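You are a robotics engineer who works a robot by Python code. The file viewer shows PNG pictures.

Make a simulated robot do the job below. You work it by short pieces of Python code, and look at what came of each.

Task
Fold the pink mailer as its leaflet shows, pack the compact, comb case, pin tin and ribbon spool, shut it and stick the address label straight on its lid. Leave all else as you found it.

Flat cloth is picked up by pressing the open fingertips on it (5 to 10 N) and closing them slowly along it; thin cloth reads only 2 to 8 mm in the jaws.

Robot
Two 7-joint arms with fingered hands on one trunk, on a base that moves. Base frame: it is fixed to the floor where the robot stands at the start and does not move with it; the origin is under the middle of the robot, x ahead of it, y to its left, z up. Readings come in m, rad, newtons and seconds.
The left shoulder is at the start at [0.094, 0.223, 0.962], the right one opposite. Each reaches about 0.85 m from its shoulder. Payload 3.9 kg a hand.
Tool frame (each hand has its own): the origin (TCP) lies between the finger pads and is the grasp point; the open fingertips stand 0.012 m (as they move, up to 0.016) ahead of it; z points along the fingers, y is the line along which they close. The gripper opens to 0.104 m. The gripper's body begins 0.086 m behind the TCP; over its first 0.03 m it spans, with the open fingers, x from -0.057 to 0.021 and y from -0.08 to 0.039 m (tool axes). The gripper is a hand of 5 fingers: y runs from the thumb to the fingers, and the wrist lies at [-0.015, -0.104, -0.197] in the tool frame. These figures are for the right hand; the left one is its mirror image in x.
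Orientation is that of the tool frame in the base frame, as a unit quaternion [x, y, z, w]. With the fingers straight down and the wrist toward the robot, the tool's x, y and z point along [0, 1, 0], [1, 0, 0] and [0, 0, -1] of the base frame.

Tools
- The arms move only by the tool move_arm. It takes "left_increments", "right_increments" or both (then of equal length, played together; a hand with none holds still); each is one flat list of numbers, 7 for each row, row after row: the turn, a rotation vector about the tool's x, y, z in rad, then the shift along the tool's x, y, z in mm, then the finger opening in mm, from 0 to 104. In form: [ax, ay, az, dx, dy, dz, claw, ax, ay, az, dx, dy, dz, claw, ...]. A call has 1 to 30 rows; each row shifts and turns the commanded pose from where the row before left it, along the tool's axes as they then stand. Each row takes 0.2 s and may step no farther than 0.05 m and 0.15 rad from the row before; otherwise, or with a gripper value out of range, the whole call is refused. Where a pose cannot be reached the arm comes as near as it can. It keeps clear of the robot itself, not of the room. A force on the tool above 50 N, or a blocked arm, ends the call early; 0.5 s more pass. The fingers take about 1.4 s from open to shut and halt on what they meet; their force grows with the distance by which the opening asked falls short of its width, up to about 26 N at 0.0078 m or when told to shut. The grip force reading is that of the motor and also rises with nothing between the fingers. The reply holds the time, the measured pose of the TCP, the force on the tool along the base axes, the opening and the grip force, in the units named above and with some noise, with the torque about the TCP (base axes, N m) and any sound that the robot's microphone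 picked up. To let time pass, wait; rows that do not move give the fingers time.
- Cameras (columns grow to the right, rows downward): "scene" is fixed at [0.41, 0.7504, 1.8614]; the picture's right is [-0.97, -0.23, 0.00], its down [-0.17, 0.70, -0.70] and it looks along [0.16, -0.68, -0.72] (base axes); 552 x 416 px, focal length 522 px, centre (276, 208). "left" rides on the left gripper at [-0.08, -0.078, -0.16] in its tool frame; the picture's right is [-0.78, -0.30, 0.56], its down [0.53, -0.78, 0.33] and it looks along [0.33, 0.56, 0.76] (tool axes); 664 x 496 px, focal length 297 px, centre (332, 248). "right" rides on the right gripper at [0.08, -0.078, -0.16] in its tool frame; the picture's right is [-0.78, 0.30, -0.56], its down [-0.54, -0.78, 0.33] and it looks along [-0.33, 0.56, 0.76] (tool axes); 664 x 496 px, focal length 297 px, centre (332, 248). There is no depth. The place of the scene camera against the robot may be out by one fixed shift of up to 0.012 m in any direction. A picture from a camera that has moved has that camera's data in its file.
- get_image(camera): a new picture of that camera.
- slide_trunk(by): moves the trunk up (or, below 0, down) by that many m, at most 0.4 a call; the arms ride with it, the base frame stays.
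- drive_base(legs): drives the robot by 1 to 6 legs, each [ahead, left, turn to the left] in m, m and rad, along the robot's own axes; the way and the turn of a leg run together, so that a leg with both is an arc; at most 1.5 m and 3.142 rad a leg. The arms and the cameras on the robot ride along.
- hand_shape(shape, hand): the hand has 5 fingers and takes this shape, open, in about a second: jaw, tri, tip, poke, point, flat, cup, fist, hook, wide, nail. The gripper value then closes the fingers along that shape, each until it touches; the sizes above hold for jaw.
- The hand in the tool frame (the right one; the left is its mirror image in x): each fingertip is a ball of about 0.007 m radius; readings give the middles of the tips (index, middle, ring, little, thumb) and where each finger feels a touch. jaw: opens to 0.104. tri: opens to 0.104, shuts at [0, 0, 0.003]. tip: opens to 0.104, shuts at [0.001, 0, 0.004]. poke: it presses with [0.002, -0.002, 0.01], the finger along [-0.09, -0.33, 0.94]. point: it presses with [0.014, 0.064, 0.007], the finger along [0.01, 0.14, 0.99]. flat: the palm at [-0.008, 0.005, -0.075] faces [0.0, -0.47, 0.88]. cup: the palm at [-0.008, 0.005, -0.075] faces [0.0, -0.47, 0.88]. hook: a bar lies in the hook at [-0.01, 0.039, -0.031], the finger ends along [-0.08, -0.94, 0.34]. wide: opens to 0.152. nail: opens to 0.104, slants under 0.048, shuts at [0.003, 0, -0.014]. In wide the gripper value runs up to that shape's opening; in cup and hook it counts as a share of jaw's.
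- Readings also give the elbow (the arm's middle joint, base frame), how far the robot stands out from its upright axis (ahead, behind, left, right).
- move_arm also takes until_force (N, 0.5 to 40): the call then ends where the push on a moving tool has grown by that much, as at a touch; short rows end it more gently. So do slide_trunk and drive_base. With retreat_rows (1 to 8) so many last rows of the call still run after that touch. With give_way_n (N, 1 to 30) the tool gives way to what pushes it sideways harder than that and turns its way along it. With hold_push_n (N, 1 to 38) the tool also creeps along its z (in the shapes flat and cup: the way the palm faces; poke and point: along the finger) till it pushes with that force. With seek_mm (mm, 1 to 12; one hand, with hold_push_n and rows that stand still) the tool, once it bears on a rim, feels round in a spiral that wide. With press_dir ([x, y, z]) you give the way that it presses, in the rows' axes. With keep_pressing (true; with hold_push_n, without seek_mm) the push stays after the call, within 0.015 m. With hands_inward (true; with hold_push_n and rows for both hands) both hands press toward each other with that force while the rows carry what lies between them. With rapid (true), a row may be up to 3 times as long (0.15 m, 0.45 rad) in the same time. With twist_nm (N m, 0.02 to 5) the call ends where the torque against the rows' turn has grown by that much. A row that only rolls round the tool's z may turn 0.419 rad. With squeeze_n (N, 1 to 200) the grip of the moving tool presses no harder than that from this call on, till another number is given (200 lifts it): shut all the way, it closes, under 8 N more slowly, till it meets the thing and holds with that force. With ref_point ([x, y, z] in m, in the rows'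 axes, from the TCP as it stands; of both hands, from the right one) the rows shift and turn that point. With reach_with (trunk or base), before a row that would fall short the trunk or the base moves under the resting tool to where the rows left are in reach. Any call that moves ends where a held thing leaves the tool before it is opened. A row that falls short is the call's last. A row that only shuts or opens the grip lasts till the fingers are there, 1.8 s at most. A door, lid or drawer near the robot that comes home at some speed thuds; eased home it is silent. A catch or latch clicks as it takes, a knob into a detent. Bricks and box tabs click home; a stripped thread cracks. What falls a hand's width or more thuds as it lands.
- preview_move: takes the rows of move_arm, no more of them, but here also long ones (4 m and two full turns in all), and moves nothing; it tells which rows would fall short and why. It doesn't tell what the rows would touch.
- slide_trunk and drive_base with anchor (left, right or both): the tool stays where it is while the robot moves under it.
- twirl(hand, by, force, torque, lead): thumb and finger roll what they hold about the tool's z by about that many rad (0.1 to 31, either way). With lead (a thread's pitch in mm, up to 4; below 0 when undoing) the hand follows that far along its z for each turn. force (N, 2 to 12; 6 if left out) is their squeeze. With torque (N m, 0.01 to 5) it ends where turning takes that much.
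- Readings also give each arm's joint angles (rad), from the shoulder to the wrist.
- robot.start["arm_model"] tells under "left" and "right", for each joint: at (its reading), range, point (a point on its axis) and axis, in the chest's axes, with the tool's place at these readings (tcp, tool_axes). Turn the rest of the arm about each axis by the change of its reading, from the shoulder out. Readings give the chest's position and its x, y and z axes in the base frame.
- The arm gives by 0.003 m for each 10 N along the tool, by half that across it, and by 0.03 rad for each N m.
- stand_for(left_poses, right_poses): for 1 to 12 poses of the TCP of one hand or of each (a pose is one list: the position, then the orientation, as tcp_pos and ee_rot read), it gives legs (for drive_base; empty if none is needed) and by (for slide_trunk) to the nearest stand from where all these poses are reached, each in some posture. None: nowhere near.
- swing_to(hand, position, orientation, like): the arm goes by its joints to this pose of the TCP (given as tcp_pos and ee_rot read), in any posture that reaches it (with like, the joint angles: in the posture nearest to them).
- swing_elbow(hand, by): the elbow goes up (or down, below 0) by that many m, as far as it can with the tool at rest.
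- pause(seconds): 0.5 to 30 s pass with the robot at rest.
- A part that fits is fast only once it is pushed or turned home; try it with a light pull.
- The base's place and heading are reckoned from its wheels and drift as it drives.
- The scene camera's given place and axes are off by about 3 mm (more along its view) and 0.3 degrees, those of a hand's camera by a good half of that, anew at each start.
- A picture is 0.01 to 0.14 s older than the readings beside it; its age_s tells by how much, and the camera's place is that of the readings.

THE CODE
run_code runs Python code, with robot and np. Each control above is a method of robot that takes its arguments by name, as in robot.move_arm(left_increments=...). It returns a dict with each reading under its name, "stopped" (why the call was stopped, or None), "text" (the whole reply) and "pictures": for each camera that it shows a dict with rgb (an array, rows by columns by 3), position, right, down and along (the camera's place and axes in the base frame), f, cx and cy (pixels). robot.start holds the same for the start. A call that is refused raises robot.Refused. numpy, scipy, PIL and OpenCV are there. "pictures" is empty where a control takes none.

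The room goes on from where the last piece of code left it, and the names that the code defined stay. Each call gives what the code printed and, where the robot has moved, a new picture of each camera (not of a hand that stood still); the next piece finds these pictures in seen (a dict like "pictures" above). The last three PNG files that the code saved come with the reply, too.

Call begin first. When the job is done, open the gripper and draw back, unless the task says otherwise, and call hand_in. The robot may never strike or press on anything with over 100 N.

Request:
begin()

```text
The code runs in /workdir/runs/start0.
time_s: 0.0
left_tcp_pos: [0.5034, -0.0292, 0.9962]
left_ee_rot: [0.707, 0.707, -0.001, -0.001]
left_wrist_force: [1.3, -0.3, -0.5]
left_wrist_torque: [-0.01, 0.01, -0.01]
left_finger_gap: 0.1037
left_gripper_force: 0.0
left_shape: jaw
left_fingertips: [[-0.0057, 0.0572, 0.0028], [0.0109, 0.059, 0.0044], [0.0282, 0.0598, -0.0004], [0.0432, 0.0565, -0.0186], [0.0, -0.0596, 0.0017]]
left_joint angles: [2.115, 0.145, -1.079, 1.686, 1.187, -2.011, 1.354]
left_elbow: [0.4077, 0.2534, 1.0505]
right_tcp_pos: [0.3494, -0.4412, 1.0346]
right_ee_rot: [0.708, 0.707, 0.0, -0.001]
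right_wrist_force: [0.4, 0.2, -0.2]
right_wrist_torque: [-0.01, 0.02, 0.01]
right_finger_gap: 0.1037
right_gripper_force: 0.2
right_shape: jaw
right_fingertips: [[0.0063, 0.0581, 0.003], [-0.0106, 0.0589, 0.0045], [-0.0278, 0.0588, -0.0009], [-0.0433, 0.0572, -0.0187], [-0.0003, -0.0588, 0.0025]]
right_joint angles: [1.112, 2.175, -0.216, 1.948, 2.128, -1.351, 0.195]
right_elbow: [-0.0238, -0.4953, 1.1009]
trunk travel left (down, up): [-0.1, 0.291]
robot x, y, heading: [-0.001, 0.0001, 0.003]
stands out: [0.579, 0.446, 0.316, 0.57]
chest position: [0.0575, -0.0013, 0.9727]
chest axes: [[0.9549, 0.0006, -0.2969], [0.0, 1.0, 0.002], [0.2969, -0.0019, 0.9549]]
at 0 s; pictures: scene, right, left
```

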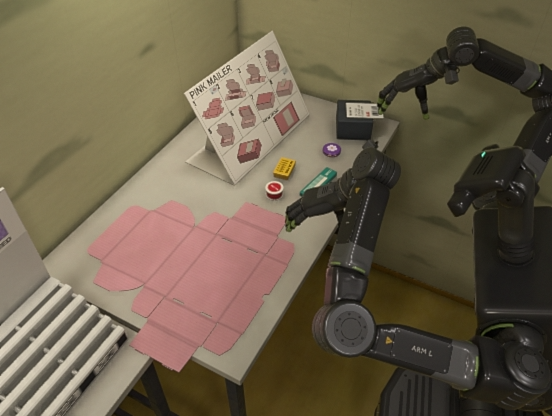

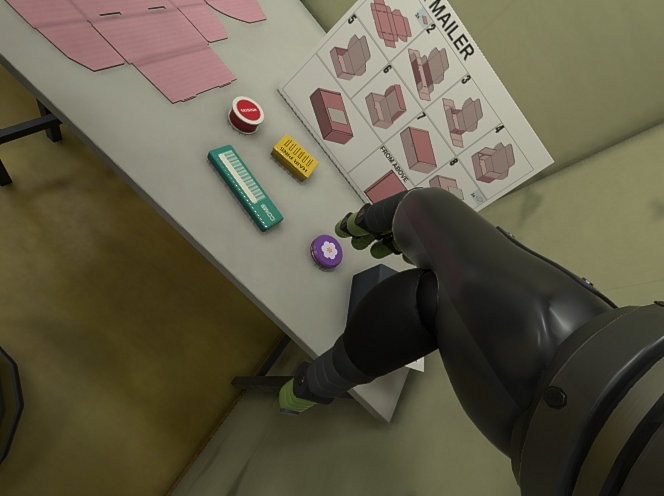

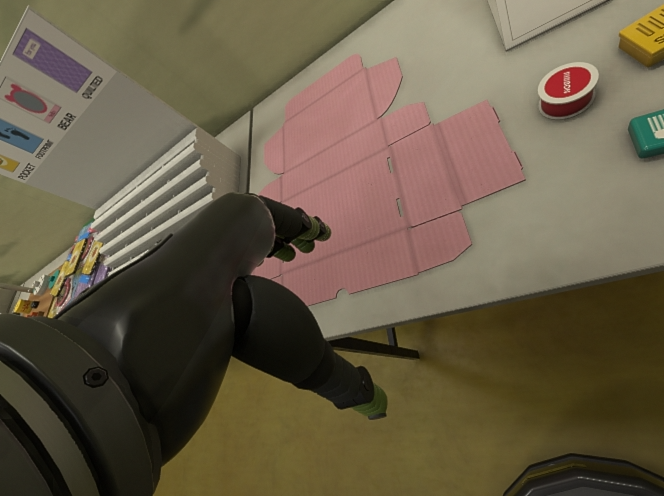

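```python
import json
print(robot.start.keys())
for k,v in robot.start['pictures'].items():
    print(k,{a:(b if a!='rgb' else b.shape) for a,b in v.items()})
print(robot.start['arm_model'])
print(robot.start['text'])
from PIL import Image
P=robot.start['pictures']
Image.fromarray(P['scene']['rgb']).resize((1656,1248),Image.LANCZOS).save('a.png')
Image.fromarray(P['right']['rgb'][0:260,270:570]).resize((1200,1040),Image.LANCZOS).save('b.png')
```

```text
dict_keys(['stopped', 'text', 'time_s', 'left_tcp_pos', 'left_ee_rot', 'left_wrist_force', 'left_wrist_torque', 'left_finger_gap', 'left_gripper_force', 'left_shape', 'left_fingertips', 'left_joint angles', 'left_elbow', 'right_tcp_pos', 'right_ee_rot', 'right_wrist_force', 'right_wrist_torque', 'right_finger_gap', 'right_gripper_force', 'right_shape', 'right_fingertips', 'right_joint angles', 'right_elbow', 'trunk travel left (down, up)', 'robot x, y, heading', 'stands out', 'chest position', 'chest axes', 'pictures', 'arm_model'])
scene {'position': array([0.41  , 0.7504, 1.8614]), 'right': array([-0.9731, -0.2303,  0.    ]), 'down': array([-0.1651,  0.6977, -0.6971]), 'along': array([ 0.1605, -0.6784, -0.717 ]), 'f': 522.1, 'cx': 276.0, 'cy': 208.0, 'age_s': 0.049, 'rgb': (416, 552, 3)}
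right {'position': array([ 0.273 , -0.3614,  1.1969]), 'right': array([ 0.2977, -0.7774,  0.5541]), 'down': array([-0.7771, -0.5344, -0.3323]), 'along': array([ 0.5545, -0.3316, -0.7633]), 'f': 296.6, 'cx': 332.0, 'cy': 248.0, 'age_s': 0.051, 'rgb': (496, 664, 3)}
left {'position': array([ 0.4259, -0.1098,  1.1561]), 'right': array([-0.2966, -0.7758, -0.557 ]), 'down': array([-0.7777,  0.5347, -0.3307]), 'along': array([ 0.5544,  0.3351, -0.7619]), 'f': 296.6, 'cx': 332.0, 'cy': 248.0, 'age_s': 0.051, 'rgb': (496, 664, 3)}
{'left': {'at': [2.11586, 0.14556, -1.07931, 1.68634, 1.18647, -2.01114, 1.35455], 'range': [[-1.15192, 2.96706], [-0.40143, 2.56563], [-2.56563, 2.56563], [0.03491, 2.51327], [-2.86234, 2.86234], [-2.00713, 2.00713], [-3.00197, 3.00197]], 'point': [[0.0385, 0.1555, 0.0], [0.0385, 0.225, -0.0001], [0.1216, 0.2393, 0.0504], [0.3127, 0.2552, 0.1777], [0.3066, 0.1707, 0.2285], [0.2587, -0.0107, 0.3126], [0.3033, -0.0108, 0.2805]], 'axis': [[-0.0006, -1.0, 0.0019], [-0.5198, 0.0019, 0.8543], [-0.8454, -0.1455, -0.514], [0.5164, -0.4686, -0.7167], [0.2332, 0.8823, -0.4089], [-0.5703, -0.2165, -0.7924], [-0.8119, 0.002, 0.5837]], 'slides': [False, False, False, False, False, False, False], 'tcp': [0.417, -0.0263, 0.1554], 'tool_axes': [[0.0005, 1.0, -0.0029], [0.9548, 0.0004, 0.2971], [0.2971, -0.0029, -0.9548]]}, 'right': {'at': [1.11177, 2.17468, -0.21555, 1.94726, 2.12773, -1.35158, 0.19495], 'range': [[-1.15192, 2.96706], [-0.40143, 2.56563], [-2.56563, 2.56563], [0.03491, 2.51327], [-2.86234, 2.86234], [-2.00713, 2.00713], [-3.00197, 3.00197]], 'point': [[0.0383, -0.1516, 0.0006], [0.0382, -0.2211, 0.0007], [-0.0119, -0.302, 0.0255], [-0.117, -0.4929, 0.0994], [-0.051, -0.4907, 0.1728], [0.1002, -0.4516, 0.3065], [0.1449, -0.4517, 0.2744]], 'axis': [[-0.0006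, -1.0, 0.0019], [-0.4417, -0.0014, -0.8972], [-0.51, -0.8223, 0.2524], [-0.6266, 0.5561, 0.546], [0.7356, 0.1904, 0.6502], [0.1125, -0.9807, 0.1598], [0.812, -0.0019, -0.5836]], 'slides': [False, False, False, False, False, False, False], 'tcp': [0.2586, -0.437, 0.1492], 'tool_axes': [[0.0005, 1.0, -0.0026], [0.9548, 0.0002, 0.2973], [0.2973, -0.0026, -0.9548]]}}
time_s: 0.0
left_tcp_pos: [0.5034, -0.0292, 0.9962]
left_ee_rot: [0.707, 0.707, -0.001, -0.001]
left_wrist_force: [1.3, -0.3, -0.5]
left_wrist_torque: [-0.01, 0.01, -0.01]
left_finger_gap: 0.1037
left_gripper_force: 0.0
left_shape: jaw
left_fingertips: [[-0.0057, 0.0572, 0.0028], [0.0109, 0.059, 0.0044], [0.0282, 0.0598, -0.0004], [0.0432, 0.0565, -0.0186], [0.0, -0.0596, 0.0017]]
left_joint angles: [2.115, 0.145, -1.079, 1.686, 1.187, -2.011, 1.354]
left_elbow: [0.4077, 0.2534, 1.0505]
right_tcp_pos: [0.3494, -0.4412, 1.0346]
right_ee_rot: [0.708, 0.707, 0.0, -0.001]
right_wrist_force: [0.4, 0.2, -0.2]
right_wrist_torque: [-0.01, 0.02, 0.01]
right_finger_gap: 0.1037
right_gripper_force: 0.2
right_shape: jaw
right_fingertips: [[0.0063, 0.0581, 0.003], [-0.0106, 0.0589, 0.0045], [-0.0278, 0.0588, -0.0009], [-0.0433, 0.0572, -0.0187], [-0.0003, -0.0588, 0.0025]]
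right_joint angles: [1.112, 2.175, -0.216, 1.948, 2.128, -1.351, 0.195]
right_elbow: [-0.0238, -0.4953, 1.1009]
trunk travel left (down, up): [-0.1, 0.291]
robot x, y, heading: [-0.001, 0.0001, 0.003]
stands out: [0.579, 0.446, 0.316, 0.57]
chest position: [0.0575, -0.0013, 0.9727]
chest axes: [[0.9549, 0.0006, -0.2969], [0.0, 1.0, 0.002], [0.2969, -0.0019, 0.9549]]
at 0 s; pictures: a.png, b.png
```

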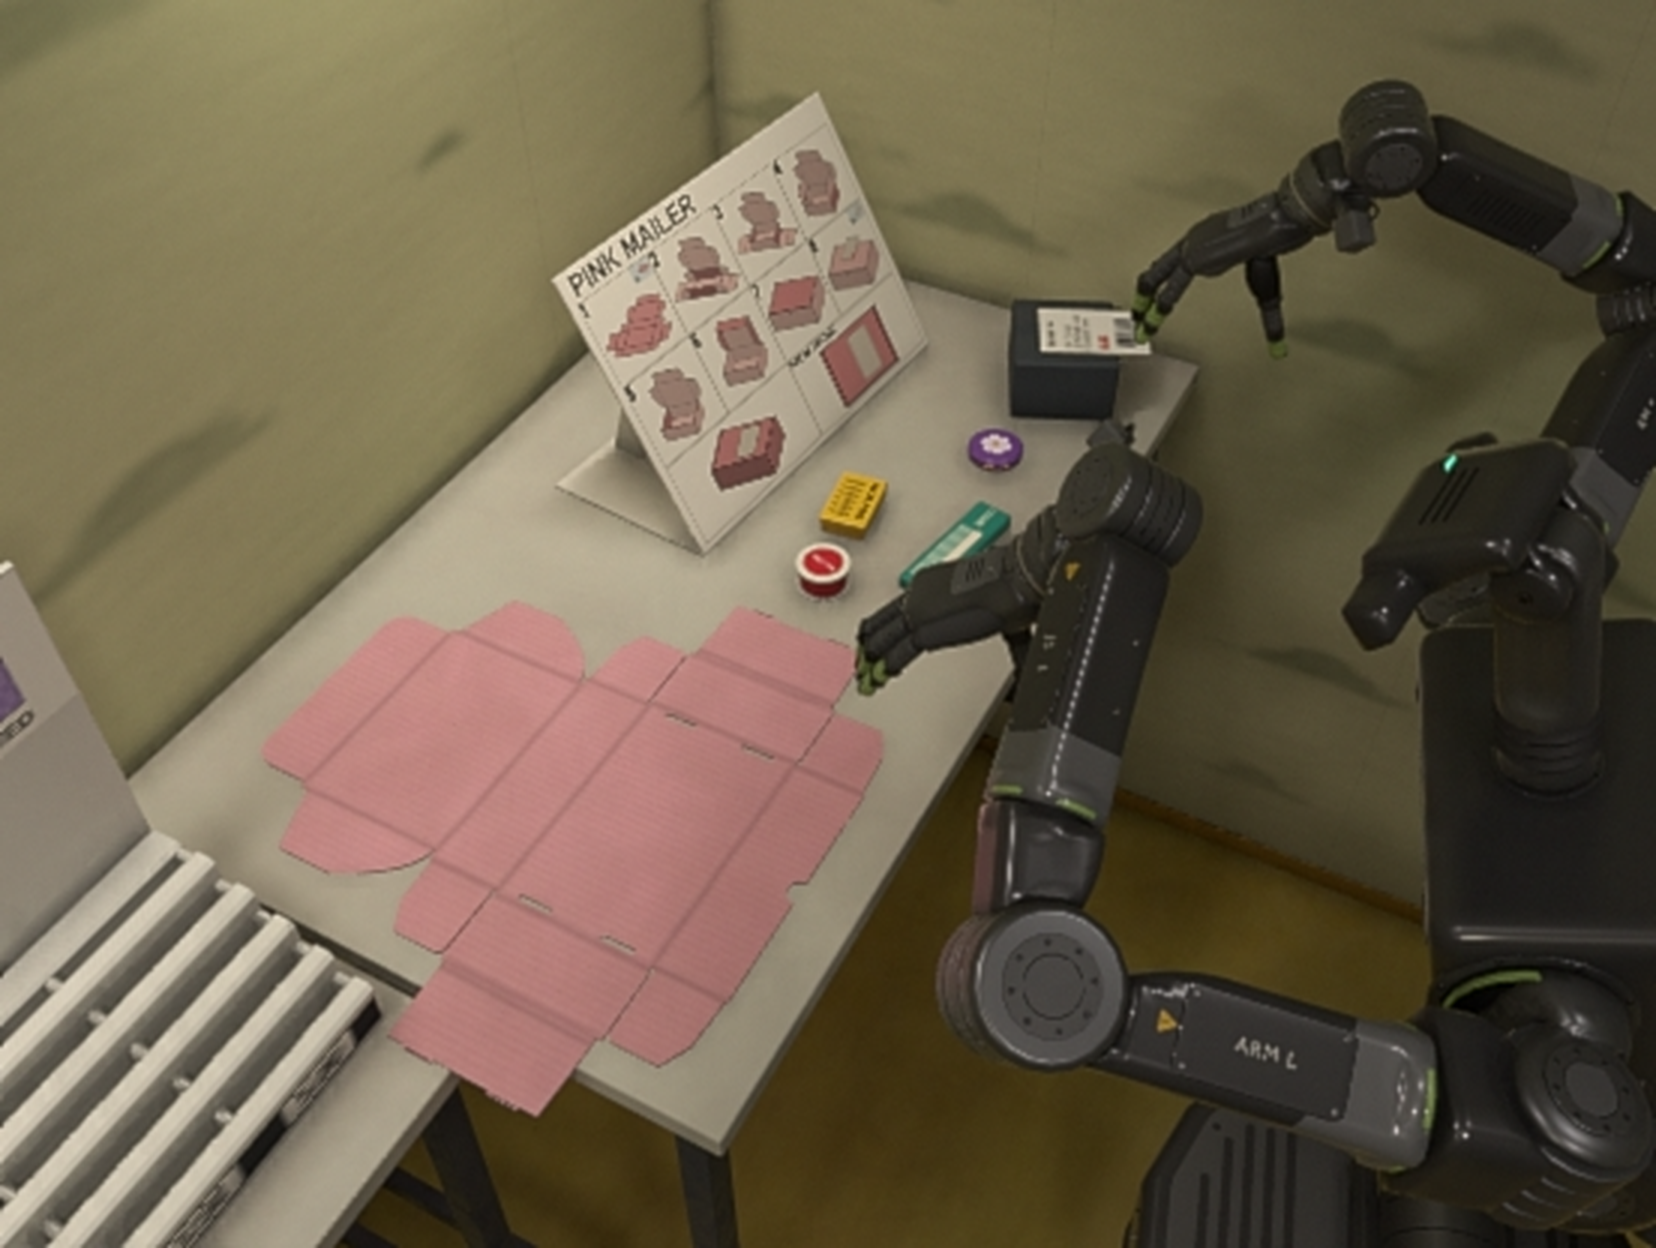

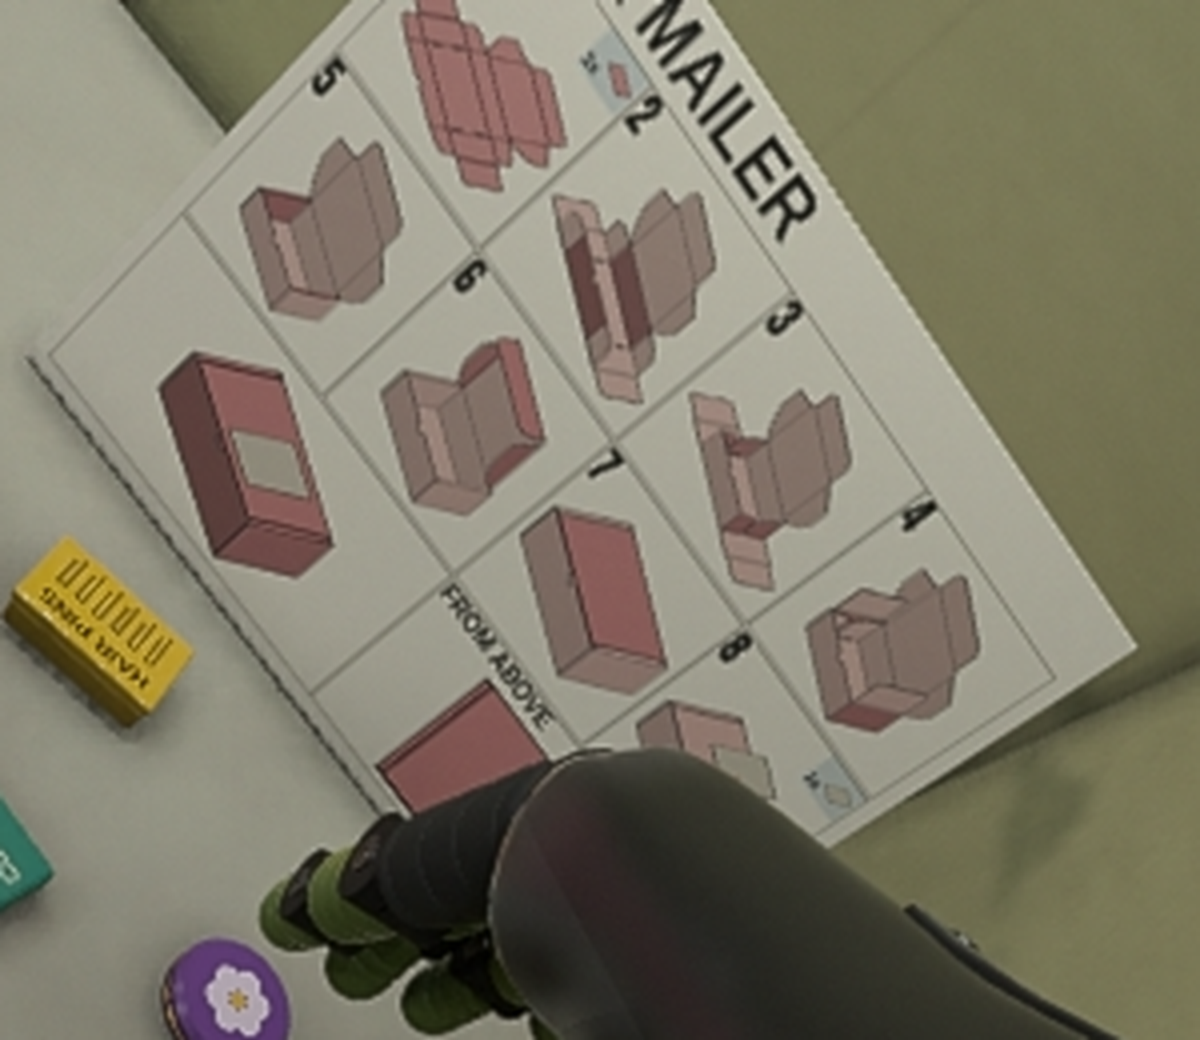

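```python
import cv2
from scipy.spatial.transform import Rotation as Rot
np.set_printoptions(precision=4,suppress=True,linewidth=150)
def ray(p,u,v):
    d=np.array(p['along'])+np.array(p['right'])*(u-p['cx'])/p['f']+np.array(p['down'])*(v-p['cy'])/p['f']
    return np.array(p['position']),d/np.linalg.norm(d)
def onz(p,u,v,z):
    o,d=ray(p,u,v); return o+d*(z-o[2])/d[2]
def proj(p,X):
    X=np.array(X,float)-p['position']
    z=X@p['along']
    return np.stack([p['cx']+p['f']*(X@p['right'])/z,p['cy']+p['f']*(X@p['down'])/z],-1)
def tri(obs):
    A=np.zeros((3,3));b=np.zeros(3)
    for p,u,v in obs:
        o,d=ray(p,u,v);M=np.eye(3)-np.outer(d,d);A+=M;b+=M@o
    X=np.linalg.solve(A,b)
    return X,[np.round(proj(p,X)-[u,v],1) for p,u,v in obs]
def crop(p,u0,v0,u1,v1,s,name,grid=20):
    im=cv2.resize(np.ascontiguousarray(p['rgb'][v0:v1,u0:u1]),None,fx=s,fy=s,interpolation=cv2.INTER_CUBIC)
    if grid:
        for u in range((u0//grid+1)*grid,u1,grid):
            x=int((u-u0+.5)*s);cv2.line(im,(x,0),(x,8),(255,255,0),1);cv2.putText(im,str(u),(x-12,20),0,.4,(255,255,0),1)
        for v in range((v0//grid+1)*grid,v1,grid):
            y=int((v-v0+.5)*s);cv2.line(im,(0,y),(8,y),(255,255,0),1);cv2.putText(im,str(v),(10,y+4),0,.4,(255,255,0),1)
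    Image.fromarray(im).save(name)
def ortho(p,z,x0,x1,y0,y1,res=0.0006,name=None,grid=0.05):
    # top view: up = +x, left = +y
    xs=np.arange(x1,x0,-res);ys=np.arange(y1,y0,-res)
    Y,X=np.meshgrid(ys,xs)
    uv=proj(p,np.stack([X,Y,np.full_like(X,z)],-1)).astype(np.float32)
    im=cv2.remap(p['rgb'],uv[...,0],uv[...,1],cv2.INTER_CUBIC)
    if grid:
        ov=im.copy()
        for x in np.arange(np.ceil(x0/grid)*grid,x1,grid):
            r=int(round((x1-x)/res));cv2.line(ov,(0,r),(im.shape[1],r),(0,255,255),1);cv2.putText(im,'%.2f'%x,(2,r-2),0,.4,(255,255,0),1);cv2.putText(ov,'%.2f'%x,(2,r-2),0,.4,(255,255,0),1)
        for y in np.arange(np.ceil(y0/grid)*grid,y1,grid):
            c=int(round((y1-y)/res));cv2.line(ov,(c,0),(c,im.shape[0]),(0,255,255),1);cv2.putText(im,'%.2f'%y,(c+2,12),0,.4,(255,255,0),1);cv2.putText(ov,'%.2f'%y,(c+2,12),0,.4,(255,255,0),1)
        im=cv2.addWeighted(im,.75,ov,.25,0)
    if name: Image.fromarray(im).save(name)
    return im
P0=robot.start['pictures']
S,Rr,L=P0['scene'],P0['right'],P0['left']
print('spool',tri([(S,274.3,187.5),(Rr,247,110),(L,567,82)]))
print('compact',tri([(S,332,147.5),(Rr,329,249)]))
print('corner',tri([(S,246.5,202),(Rr,235,80),(L,489,100)]))
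print('corner',tri([(Rr,172,103),(L,525,180)]))
print('leaflet corner',tri([(S,234.5,183.5),(Rr,277,89),(L,505,50)]))
```

```text
spool (array([ 0.663 , -0.2946,  0.8367]), [array([-0.3,  0.6]), array([-0.6, -0.5]), array([ 2.8, -2.3])])
compact (array([ 0.5314, -0.5147,  0.8346]), [array([0., 0.]), array([ 0. , -0.1])])
corner (array([ 0.7316, -0.2452,  0.8105]), [array([-0. ,  0.7]), array([-0.5, -0.4]), array([ 1.4, -1.9])])
corner (array([ 0.6087, -0.2088,  0.8043]), [array([-1. ,  0.5]), array([-0.2, -1.4])])
leaflet corner (array([ 0.7849, -0.3041,  0.8134]), [array([-0.2,  1.6]), array([-0.7, -1.1]), array([ 3.6, -4.5])])
at 0 s; pictures: none, as the robot has not moved
```

```python
ortho(S,0.807,0.35,1.15,-0.8,0.5,0.001,'a.png');ortho(L,0.807,0.45,1.15,-0.4,0.5,0.0008,'b.png');
```

```text
at 0 s; pictures: a.png, b.png
```

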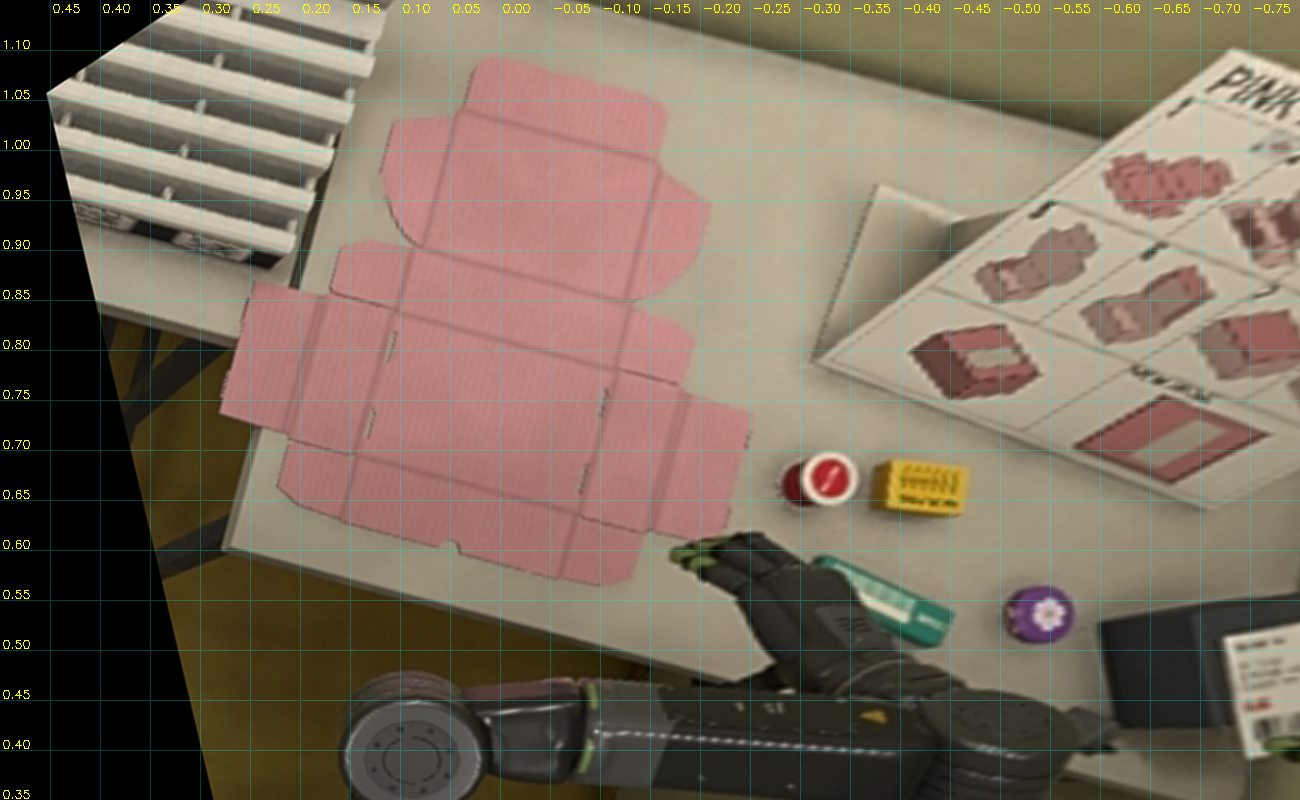

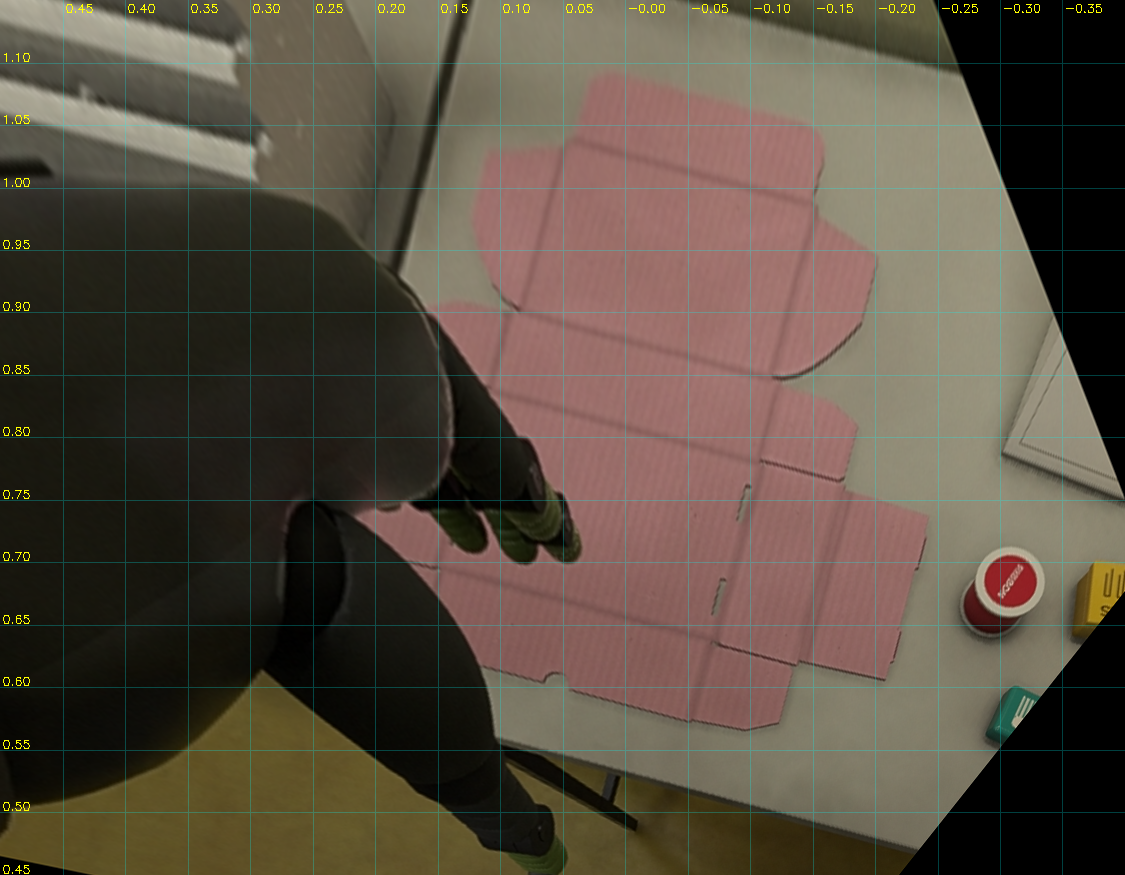

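```python
ST={'r':robot.start}
def upd(r):
    ST['r']=r; return r
def pose(h,r=None):
    r=r or ST['r']
    return np.array(r[h+'_tcp_pos']),Rot.from_quat(r[h+'_ee_rot'])
GR={'left':104,'right':104}
def rows_for(p,R,wps,g0,step=0.03,rstep=0.12,nmin=None):
    rows=[];g=g0
    for k,w in enumerate(wps):
        p1=np.array(w[0],float) if w[0] is not None else p; R1=w[1] if w[1] is not None else R
        g1=w[2] if len(w)>2 and w[2] is not None else g
        rv=(R.inv()*R1).as_rotvec()
        n=max(1,int(np.ceil(np.linalg.norm(p1-p)/step-1e-6)),int(np.ceil(np.linalg.norm(rv)/rstep-1e-6)))
        if nmin is not None: n=nmin[k]
        pa,Ra=p,R
        for i in range(1,n+1):
            pb=p+(p1-p)*i/n;Rb=R*Rot.from_rotvec(rv*i/n)
            rows.append(list((Ra.inv()*Rb).as_rotvec())+list(Ra.inv().apply(pb-pa)*1000)+[g+(g1-g)*i/n])
            pa,Ra=pb,Rb
        p,R,g=p1,R1,g1
    return rows
def flat(rows): return [float(x) for r in rows for x in r]
def brief(r,hs=('left','right')):
    for h in hs:
        print(h,'p',np.array(r[h+'_tcp_pos']),'q',np.array(r[h+'_ee_rot']),'F',r[h+'_wrist_force'],'gap',r[h+'_finger_gap'],'gf',r[h+'_gripper_force'])
    ex=[l for l in r['text'].split('\n') if not any(l.startswith(k) for k in ('left_tcp','left_ee','left_wrist','left_finger','left_grip','left_shape','left_joint','left_elbow','right_tcp','right_ee','right_wrist','right_finger','right_grip','right_shape','right_joint','right_elbow','time_s','trunk travel','robot x','stands out','chest '))]
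    if ex: print('  ',' | '.join(ex))
    if r['stopped']: print('  STOPPED:',r['stopped'])
def go(h,wps,step=0.03,rstep=0.12,quiet=False,hold=0,**kw):
    p,R=pose(h)
    rows=rows_for(p,R,wps,GR[h],step,rstep)
    rows+=[[0]*6+[rows[-1][6]]]*hold
    for i in range(0,len(rows),30):
        r=upd(robot.move_arm(**{h+'_increments':flat(rows[i:i+30])},**kw))
        GR[h]=rows[min(i+29,len(rows)-1)][6]
        if r['stopped']: break
    if not quiet: brief(r,(h,))
    return r
def prev(h,wps):
    p,R=pose(h)
    rows=rows_for(p,R,wps,GR[h],4,3.2)
    r=robot.preview_move(**{h+'_increments':flat(rows)})
    print(r['text']);return r
def Rax(y,z):
    z=np.array(z,float);z/=np.linalg.norm(z);y=np.array(y,float);y-=z*(y@z);y/=np.linalg.norm(y)
    return Rot.from_matrix(np.stack([np.cross(y,z),y,z],1))
def Rz(a): return Rot.from_euler('z',a,degrees=True)
DOWN=Rax([1,0,0],[0,0,-1])
prev('right',[([0.50,-0.50,1.10],Rz(-30)*Rot.from_euler('y',-15,degrees=True)*DOWN)])
```

```text
every row is in reach
right fingertips at the last pose, as now bent (base frame): [[0.552, -0.522, 1.115], [0.544, -0.537, 1.114], [0.535, -0.551, 1.118], [0.522, -0.561, 1.136], [0.451, -0.47, 1.085]]
at 0 s; pictures: scene
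```

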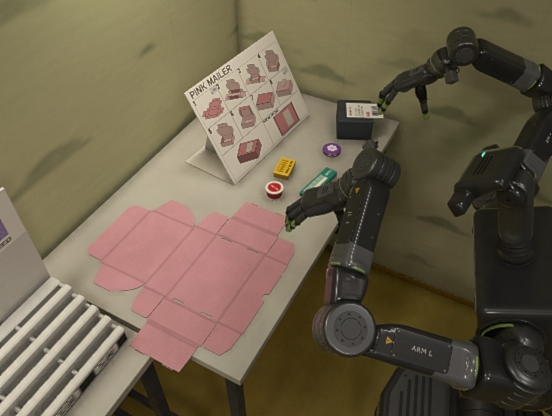

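```python
print(tri([(S,272.5,31),(Rr,554,162)]))
TRc=tri([(S,272.5,31),(Rr,554,162)])[0]
BL=np.array([0.785,-0.304,0.807]);BR=onz(S,309.5,115,0.807);print(BR)
TL=TRc+BL-BR
def campose(h,p,R):
    sx=1 if h=='right' else -1
    c=p+R.apply([0.08*sx,-0.078,-0.16])
    if h=='right': r_,d_,a_=[-0.78,0.30,-0.56],[-0.54,-0.78,0.33],[-0.33,0.56,0.76]
    else: r_,d_,a_=[-0.78,-0.30,0.56],[0.53,-0.78,0.33],[0.33,0.56,0.76]
    return dict(position=c,right=R.apply(r_),down=R.apply(d_),along=R.apply(a_),f=296.6,cx=332,cy=248)
for p,R in [([0.50,-0.58,1.0],Rz(-20)*DOWN),([0.55,-0.58,1.0],Rz(-40)*DOWN),([0.55,-0.62,1.0],Rz(-30)*DOWN),([0.55,-0.56,0.98],Rz(-50)*DOWN)]:
    c=campose('right',np.array(p),R);print(c['position'],proj(c,[BL,BR,TRc,TL]).round().tolist())
```

```text
(array([ 0.7753, -0.7429,  1.0727]), [array([-0.2,  0.9]), array([ 1.9, -0.1])])
[ 0.6367 -0.7035  0.807 ]
[ 0.4541 -0.4781  1.16  ] [[16.0, 34.0], [328.0, 250.0], [490.0, 67.0], [95.0, -420.0]]
[ 0.5417 -0.4686  1.16  ] [[-198.0, 115.0], [306.0, 252.0], [441.0, 23.0], [-697.0, -1065.0]]
[ 0.5225 -0.5117  1.16  ] [[-178.0, 61.0], [293.0, 265.0], [448.0, 43.0], [-384.0, -835.0]]
[ 0.5611 -0.4488  1.14  ] [[-285.0, 154.0], [310.0, 232.0], [434.0, -31.0], [-3122.0, -3491.0]]
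at 0 s; pictures: none, as the robot has not moved
```

```python
def lookpose(h,cam,target,uv,Rnear):
    c0=campose(h,np.zeros(3),Rot.identity())
    _,d=ray(c0,*uv)
    t=np.array(target,float)-cam;t/=np.linalg.norm(t)
    dw=Rnear.apply(d);ax=np.cross(dw,t);ang=np.arctan2(np.linalg.norm(ax),dw@t)
    R=Rot.from_rotvec(ax/np.linalg.norm(ax)*ang)*Rnear
    return np.array(cam)-R.apply(c0['position']),R
cen=(BL+TRc)/2
p,R=lookpose('right',np.array([0.49,-0.42,1.13]),cen,(235,150),DOWN)
print(p,R.as_matrix(),proj(campose('right',p,R),[BL,BR,TRc,TL]).round())
prev('right',[(p,R)]);
```

```text
[ 0.5747 -0.5598  1.0234] [[ 0.2976  0.9275  0.226 ]
 [ 0.927  -0.2241 -0.3008]
 [-0.2284  0.299  -0.9265]] [[ -88.   64.]
 [ 269.  343.]
 [ 428.  197.]
 [ 170. -210.]]
every row is in reach
right fingertips at the last pose, as now bent (base frame): [[0.631, -0.567, 1.039], [0.627, -0.583, 1.043], [0.621, -0.597, 1.05], [0.61, -0.605, 1.071], [0.52, -0.546, 1.006]]
at 0 s; pictures: scene
```

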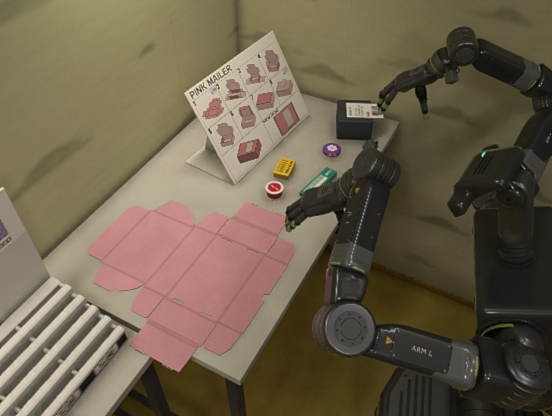

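```python
p,R=lookpose('right',np.array([0.44,-0.40,1.16]),cen,(290,190),Rz(20)*DOWN)
print(p,proj(campose('right',p,R),[BL,BR,TRc,TL]).round())
r=go('right',[(p,R)])
def rectify(pic,O,eu,ev,W,H,res,name):
    us=np.arange(0,W,res);vs=np.arange(0,H,res);U,V=np.meshgrid(us,vs)
    X=O+U[...,None]*eu+V[...,None]*ev
    uv=proj(pic,X).astype(np.float32)
    im=cv2.remap(pic['rgb'],uv[...,0],uv[...,1],cv2.INTER_CUBIC);Image.fromarray(im).save(name)
eu=(BR-BL)/np.linalg.norm(BR-BL);ev=(BL-TL)/np.linalg.norm(BL-TL)
rectify(r['pictures']['right'],TL,eu,ev,0.44,0.31,0.0003,'a.png')
```

```text
[ 0.5526 -0.5203  1.0555] [[101.  87.]
 [268. 359.]
 [441. 268.]
 [317. -34.]]
right p [ 0.5516 -0.5217  1.0582] q [ 0.676  0.709 -0.041  0.195] F [-0.7, 0.3, 0.0] gap 0.1038 gf 0.0
   right joints allow a turn about the tool's z of: [2.443, -1.571]
Traceback (most recent call last):
  File "code7", line 11, in <module>
    rectify(r['pictures']['right'],TL,eu,ev,0.44,0.31,0.0003,'a.png')
            ~~~~~~~~~~~~~^^^^^^^^^
KeyError: 'right'
at 2 s; pictures: scene, right
```

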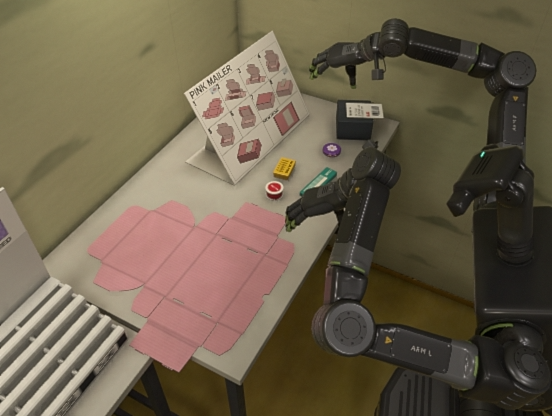

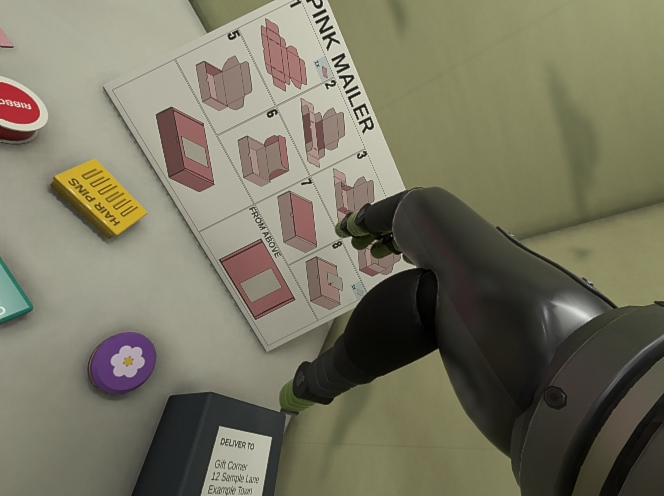

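```python
P1=seen
rectify(seen['right'],TL,eu,ev,0.44,0.31,0.0003,'a.png');rectify(Rr,TL,eu,ev,0.44,0.31,0.0003,'b.png')
```

```text
at 2 s; pictures: a.png, b.png
```

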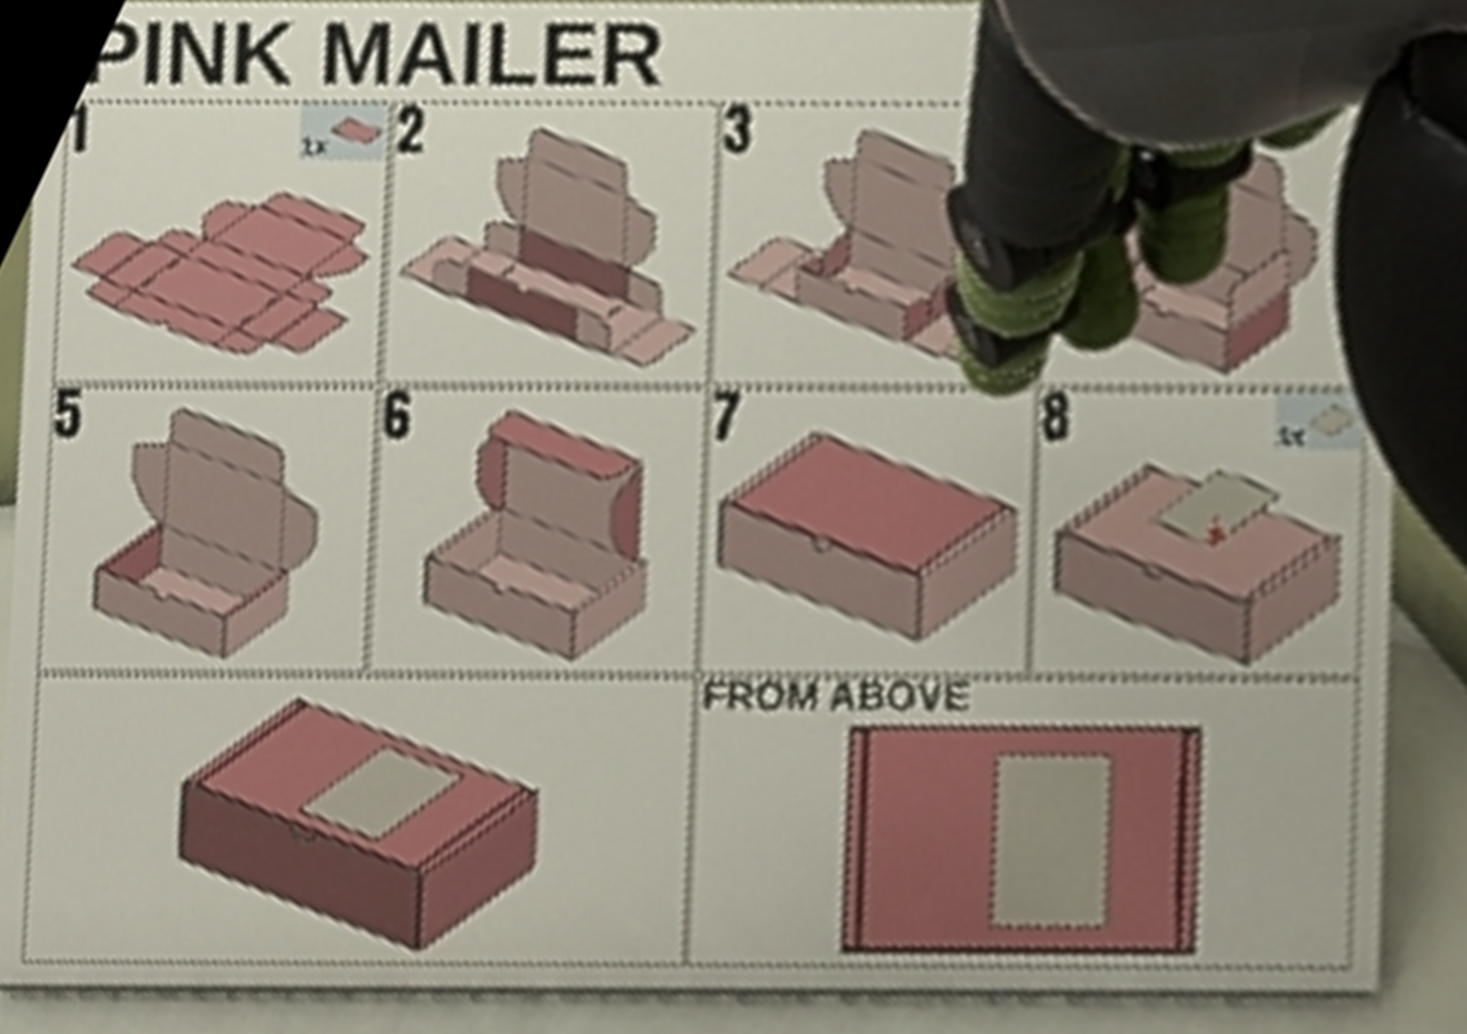

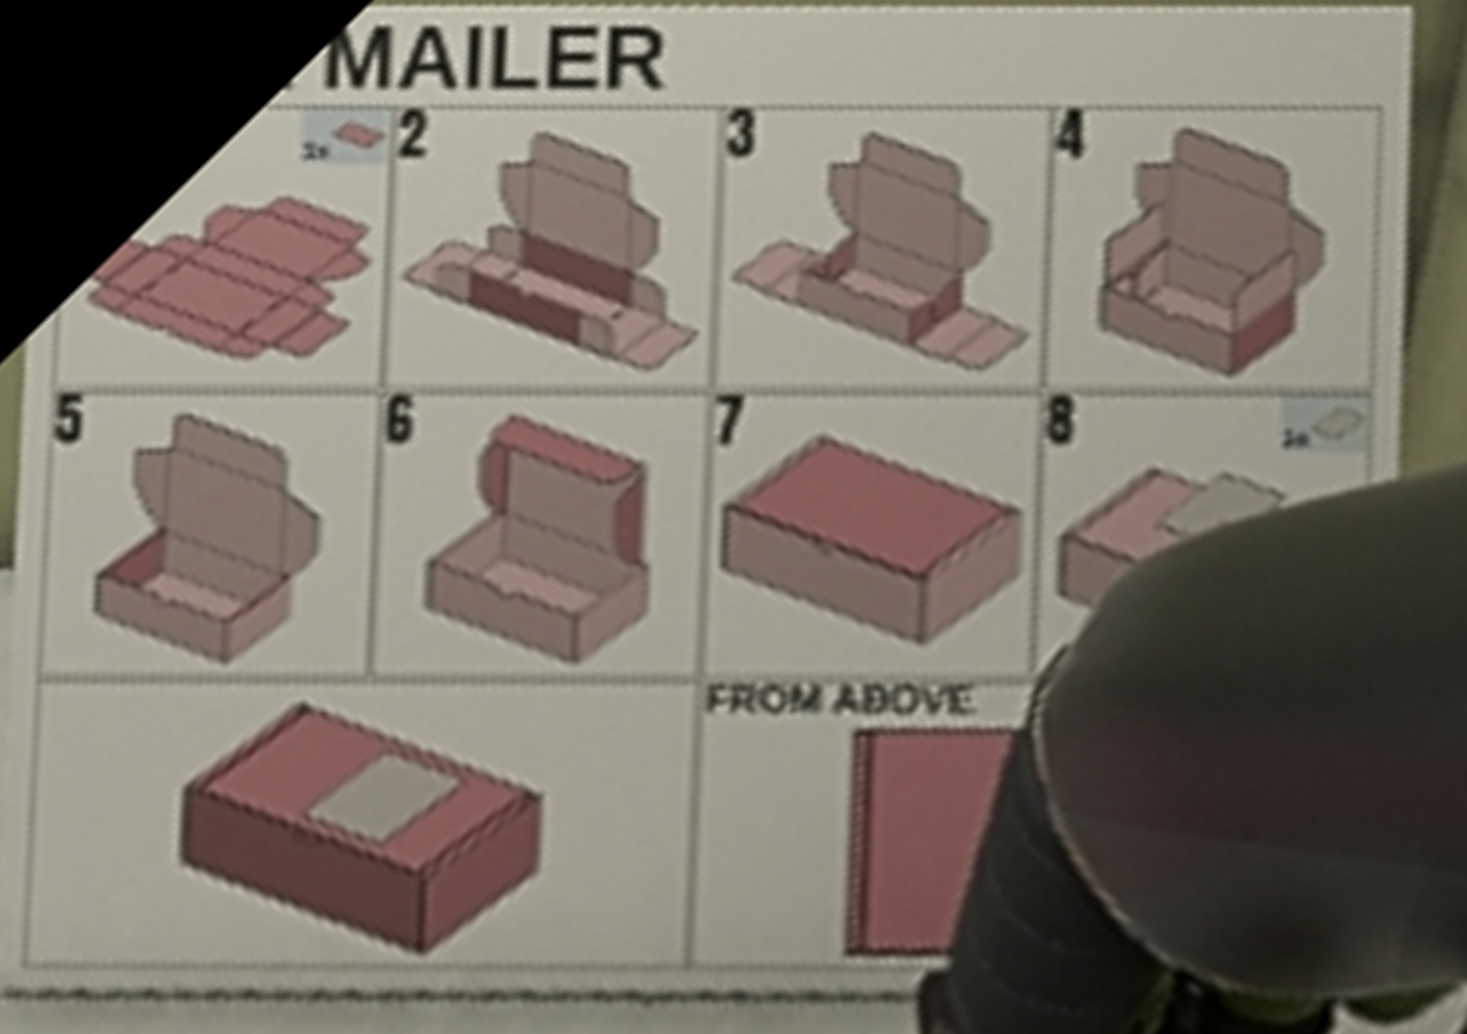

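```python
YAW=-14.4
RT=Rz(YAW)
def B(p): return RT.apply(np.array(p,float))      # table frame -> base
def T(p): return RT.inv().apply(np.array(p,float))
r=go('right',[([0.42,-0.30,1.08],DOWN)])
r=go('left',[([0.46,0.16,1.06],DOWN)])
x,y,hd=r['robot x, y, heading']
tgt=B([0.06,0.20,0])
print(tgt)
r=upd(robot.drive_base(legs=[[0,0,np.radians(YAW)-hd],[0.06,0.20,0]]))
print(r['text'])
```

```text
right p [ 0.4226 -0.2972  1.0793] q [0.706 0.709 0.    0.   ] F [0.5, -0.6, 0.4] gap 0.1038 gf 0.0
   right joints allow a turn about the tool's z of: [1.396, -2.094]
left p [0.4583 0.1614 1.0596] q [ 0.707  0.707 -0.001 -0.001] F [-0.4, 0.8, -0.7] gap 0.1037 gf 0.1
   left joints allow a turn about the tool's z of: [2.443, -1.222]
[0.1079 0.1788 0.    ]
time_s: 11.0
left_tcp_pos: [0.5907, 0.2142, 1.0589]
left_ee_rot: [0.792, 0.611, -0.001, -0.001]
left_wrist_force: [0.6, -0.6, -0.4]
left_wrist_torque: [0.01, 0.05, -0.01]
left_finger_gap: 0.1037
left_gripper_force: 0.0
left_shape: jaw
left_fingertips: [[-0.0057, 0.0572, 0.0028], [0.0109, 0.059, 0.0044], [0.0282, 0.0598, -0.0004], [0.0432, 0.0565, -0.0186], [0.0, -0.0596, 0.0017]]
left_joint angles: [2.506, 0.766, -1.295, 1.915, 1.656, -1.827, 1.159]
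left_elbow: [0.5001, 0.5235, 1.1132]
right_tcp_pos: [0.4387, -0.2183, 1.0792]
right_ee_rot: [0.79, 0.613, 0.0, 0.0]
right_wrist_force: [0.1, 0.0, 0.0]
right_wrist_torque: [-0.03, -0.01, 0.01]
right_finger_gap: 0.1038
right_gripper_force: 0.0
right_shape: jaw
right_fingertips: [[0.0063, 0.0581, 0.003], [-0.0106, 0.0589, 0.0045], [-0.0278, 0.0588, -0.0009], [-0.0433, 0.0572, -0.0187], [-0.0003, -0.0588, 0.0025]]
right_joint angles: [0.508, 2.325, 0.438, 1.915, 2.187, -1.255, 0.572]
right_elbow: [0.0549, -0.2798, 1.1902]
trunk travel left (down, up): [-0.1, 0.291]
robot x, y, heading: [0.1073, 0.1766, -0.252]
stands out: [0.534, 0.446, 0.506, 0.537]
chest position: [0.162, 0.1603, 0.9734]
chest axes: [[0.9237, -0.2428, -0.2964], [0.2544, 0.9671, 0.0006], [0.2865, -0.076, 0.9551]]
at 11 s; pictures: scene, right, left
```

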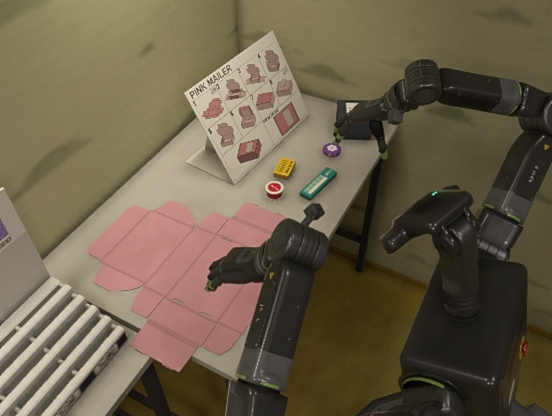

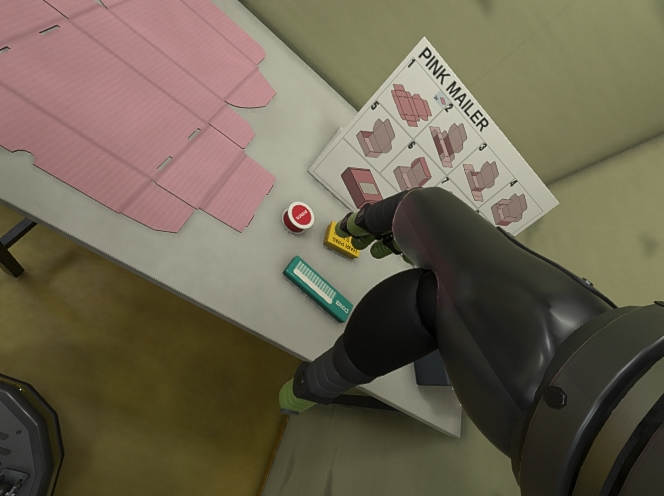

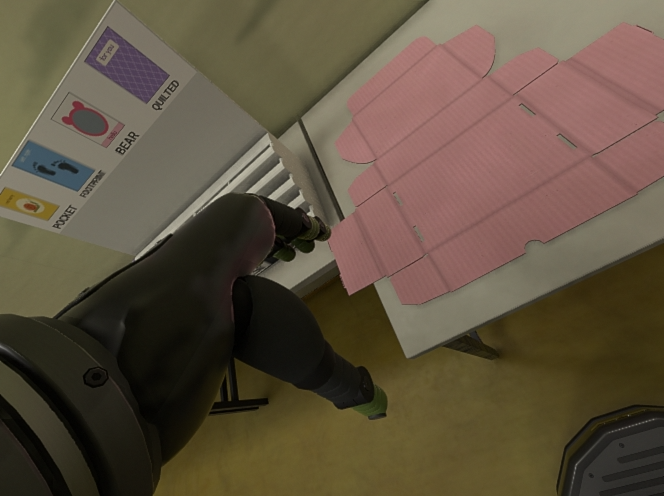

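```python
def tp(p):
    q=dict(p)
    for k in ('position','right','down','along'): q[k]=T(p[k])
    return q
def pose(h,r=None):
    r=r or ST['r']
    return T(r[h+'_tcp_pos']),RT.inv()*Rot.from_quat(r[h+'_ee_rot'])
def force(h,r=None):
    r=r or ST['r']; return T(r[h+'_wrist_force'])
def tips(h,r=None):
    r=r or ST['r']; p,R=pose(h,r); return p+R.apply(r[h+'_fingertips'])
def brief(r,hs=('left','right')):
    for h in hs:
        p,R=pose(h,r);M=R.as_matrix()
        print(h,'p',p,'y',M[:,1].round(2),'z',M[:,2].round(2),'F',force(h,r).round(1),'gap',r[h+'_finger_gap'],'gf',r[h+'_gripper_force'])
    ex=[l for l in r['text'].split('\n') if 'joints allow' not in l and not any(l.startswith(k) for k in ('left_tcp','left_ee','left_wrist','left_fingertips:','left_finger_gap','left_grip','left_shape','left_joint','left_elbow','right_tcp','right_ee','right_wrist','right_fingertips:','right_finger_gap','right_grip','right_shape','right_joint','right_elbow','time_s','trunk travel','robot x','stands out','chest '))]
    if ex: print('  ',' | '.join(ex))
    if r['stopped']: print('  STOPPED:',r['stopped'])
def img(c):
    r=robot.get_image(camera=c); return tp(r['pictures'][c])
P2={k:tp(v) for k,v in seen.items()}
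ortho(P2['left'],0.807,0.48,1.1,-0.15,0.55,0.0006,'a.png');ortho(P2['right'],0.807,0.48,1.1,-0.35,0.45,0.0006,'b.png');ortho(P2['scene'],0.807,0.48,1.1,-0.15,0.55,0.0006,'c.png');
```

```text
at 11 s; pictures: a.png, b.png, c.png
```

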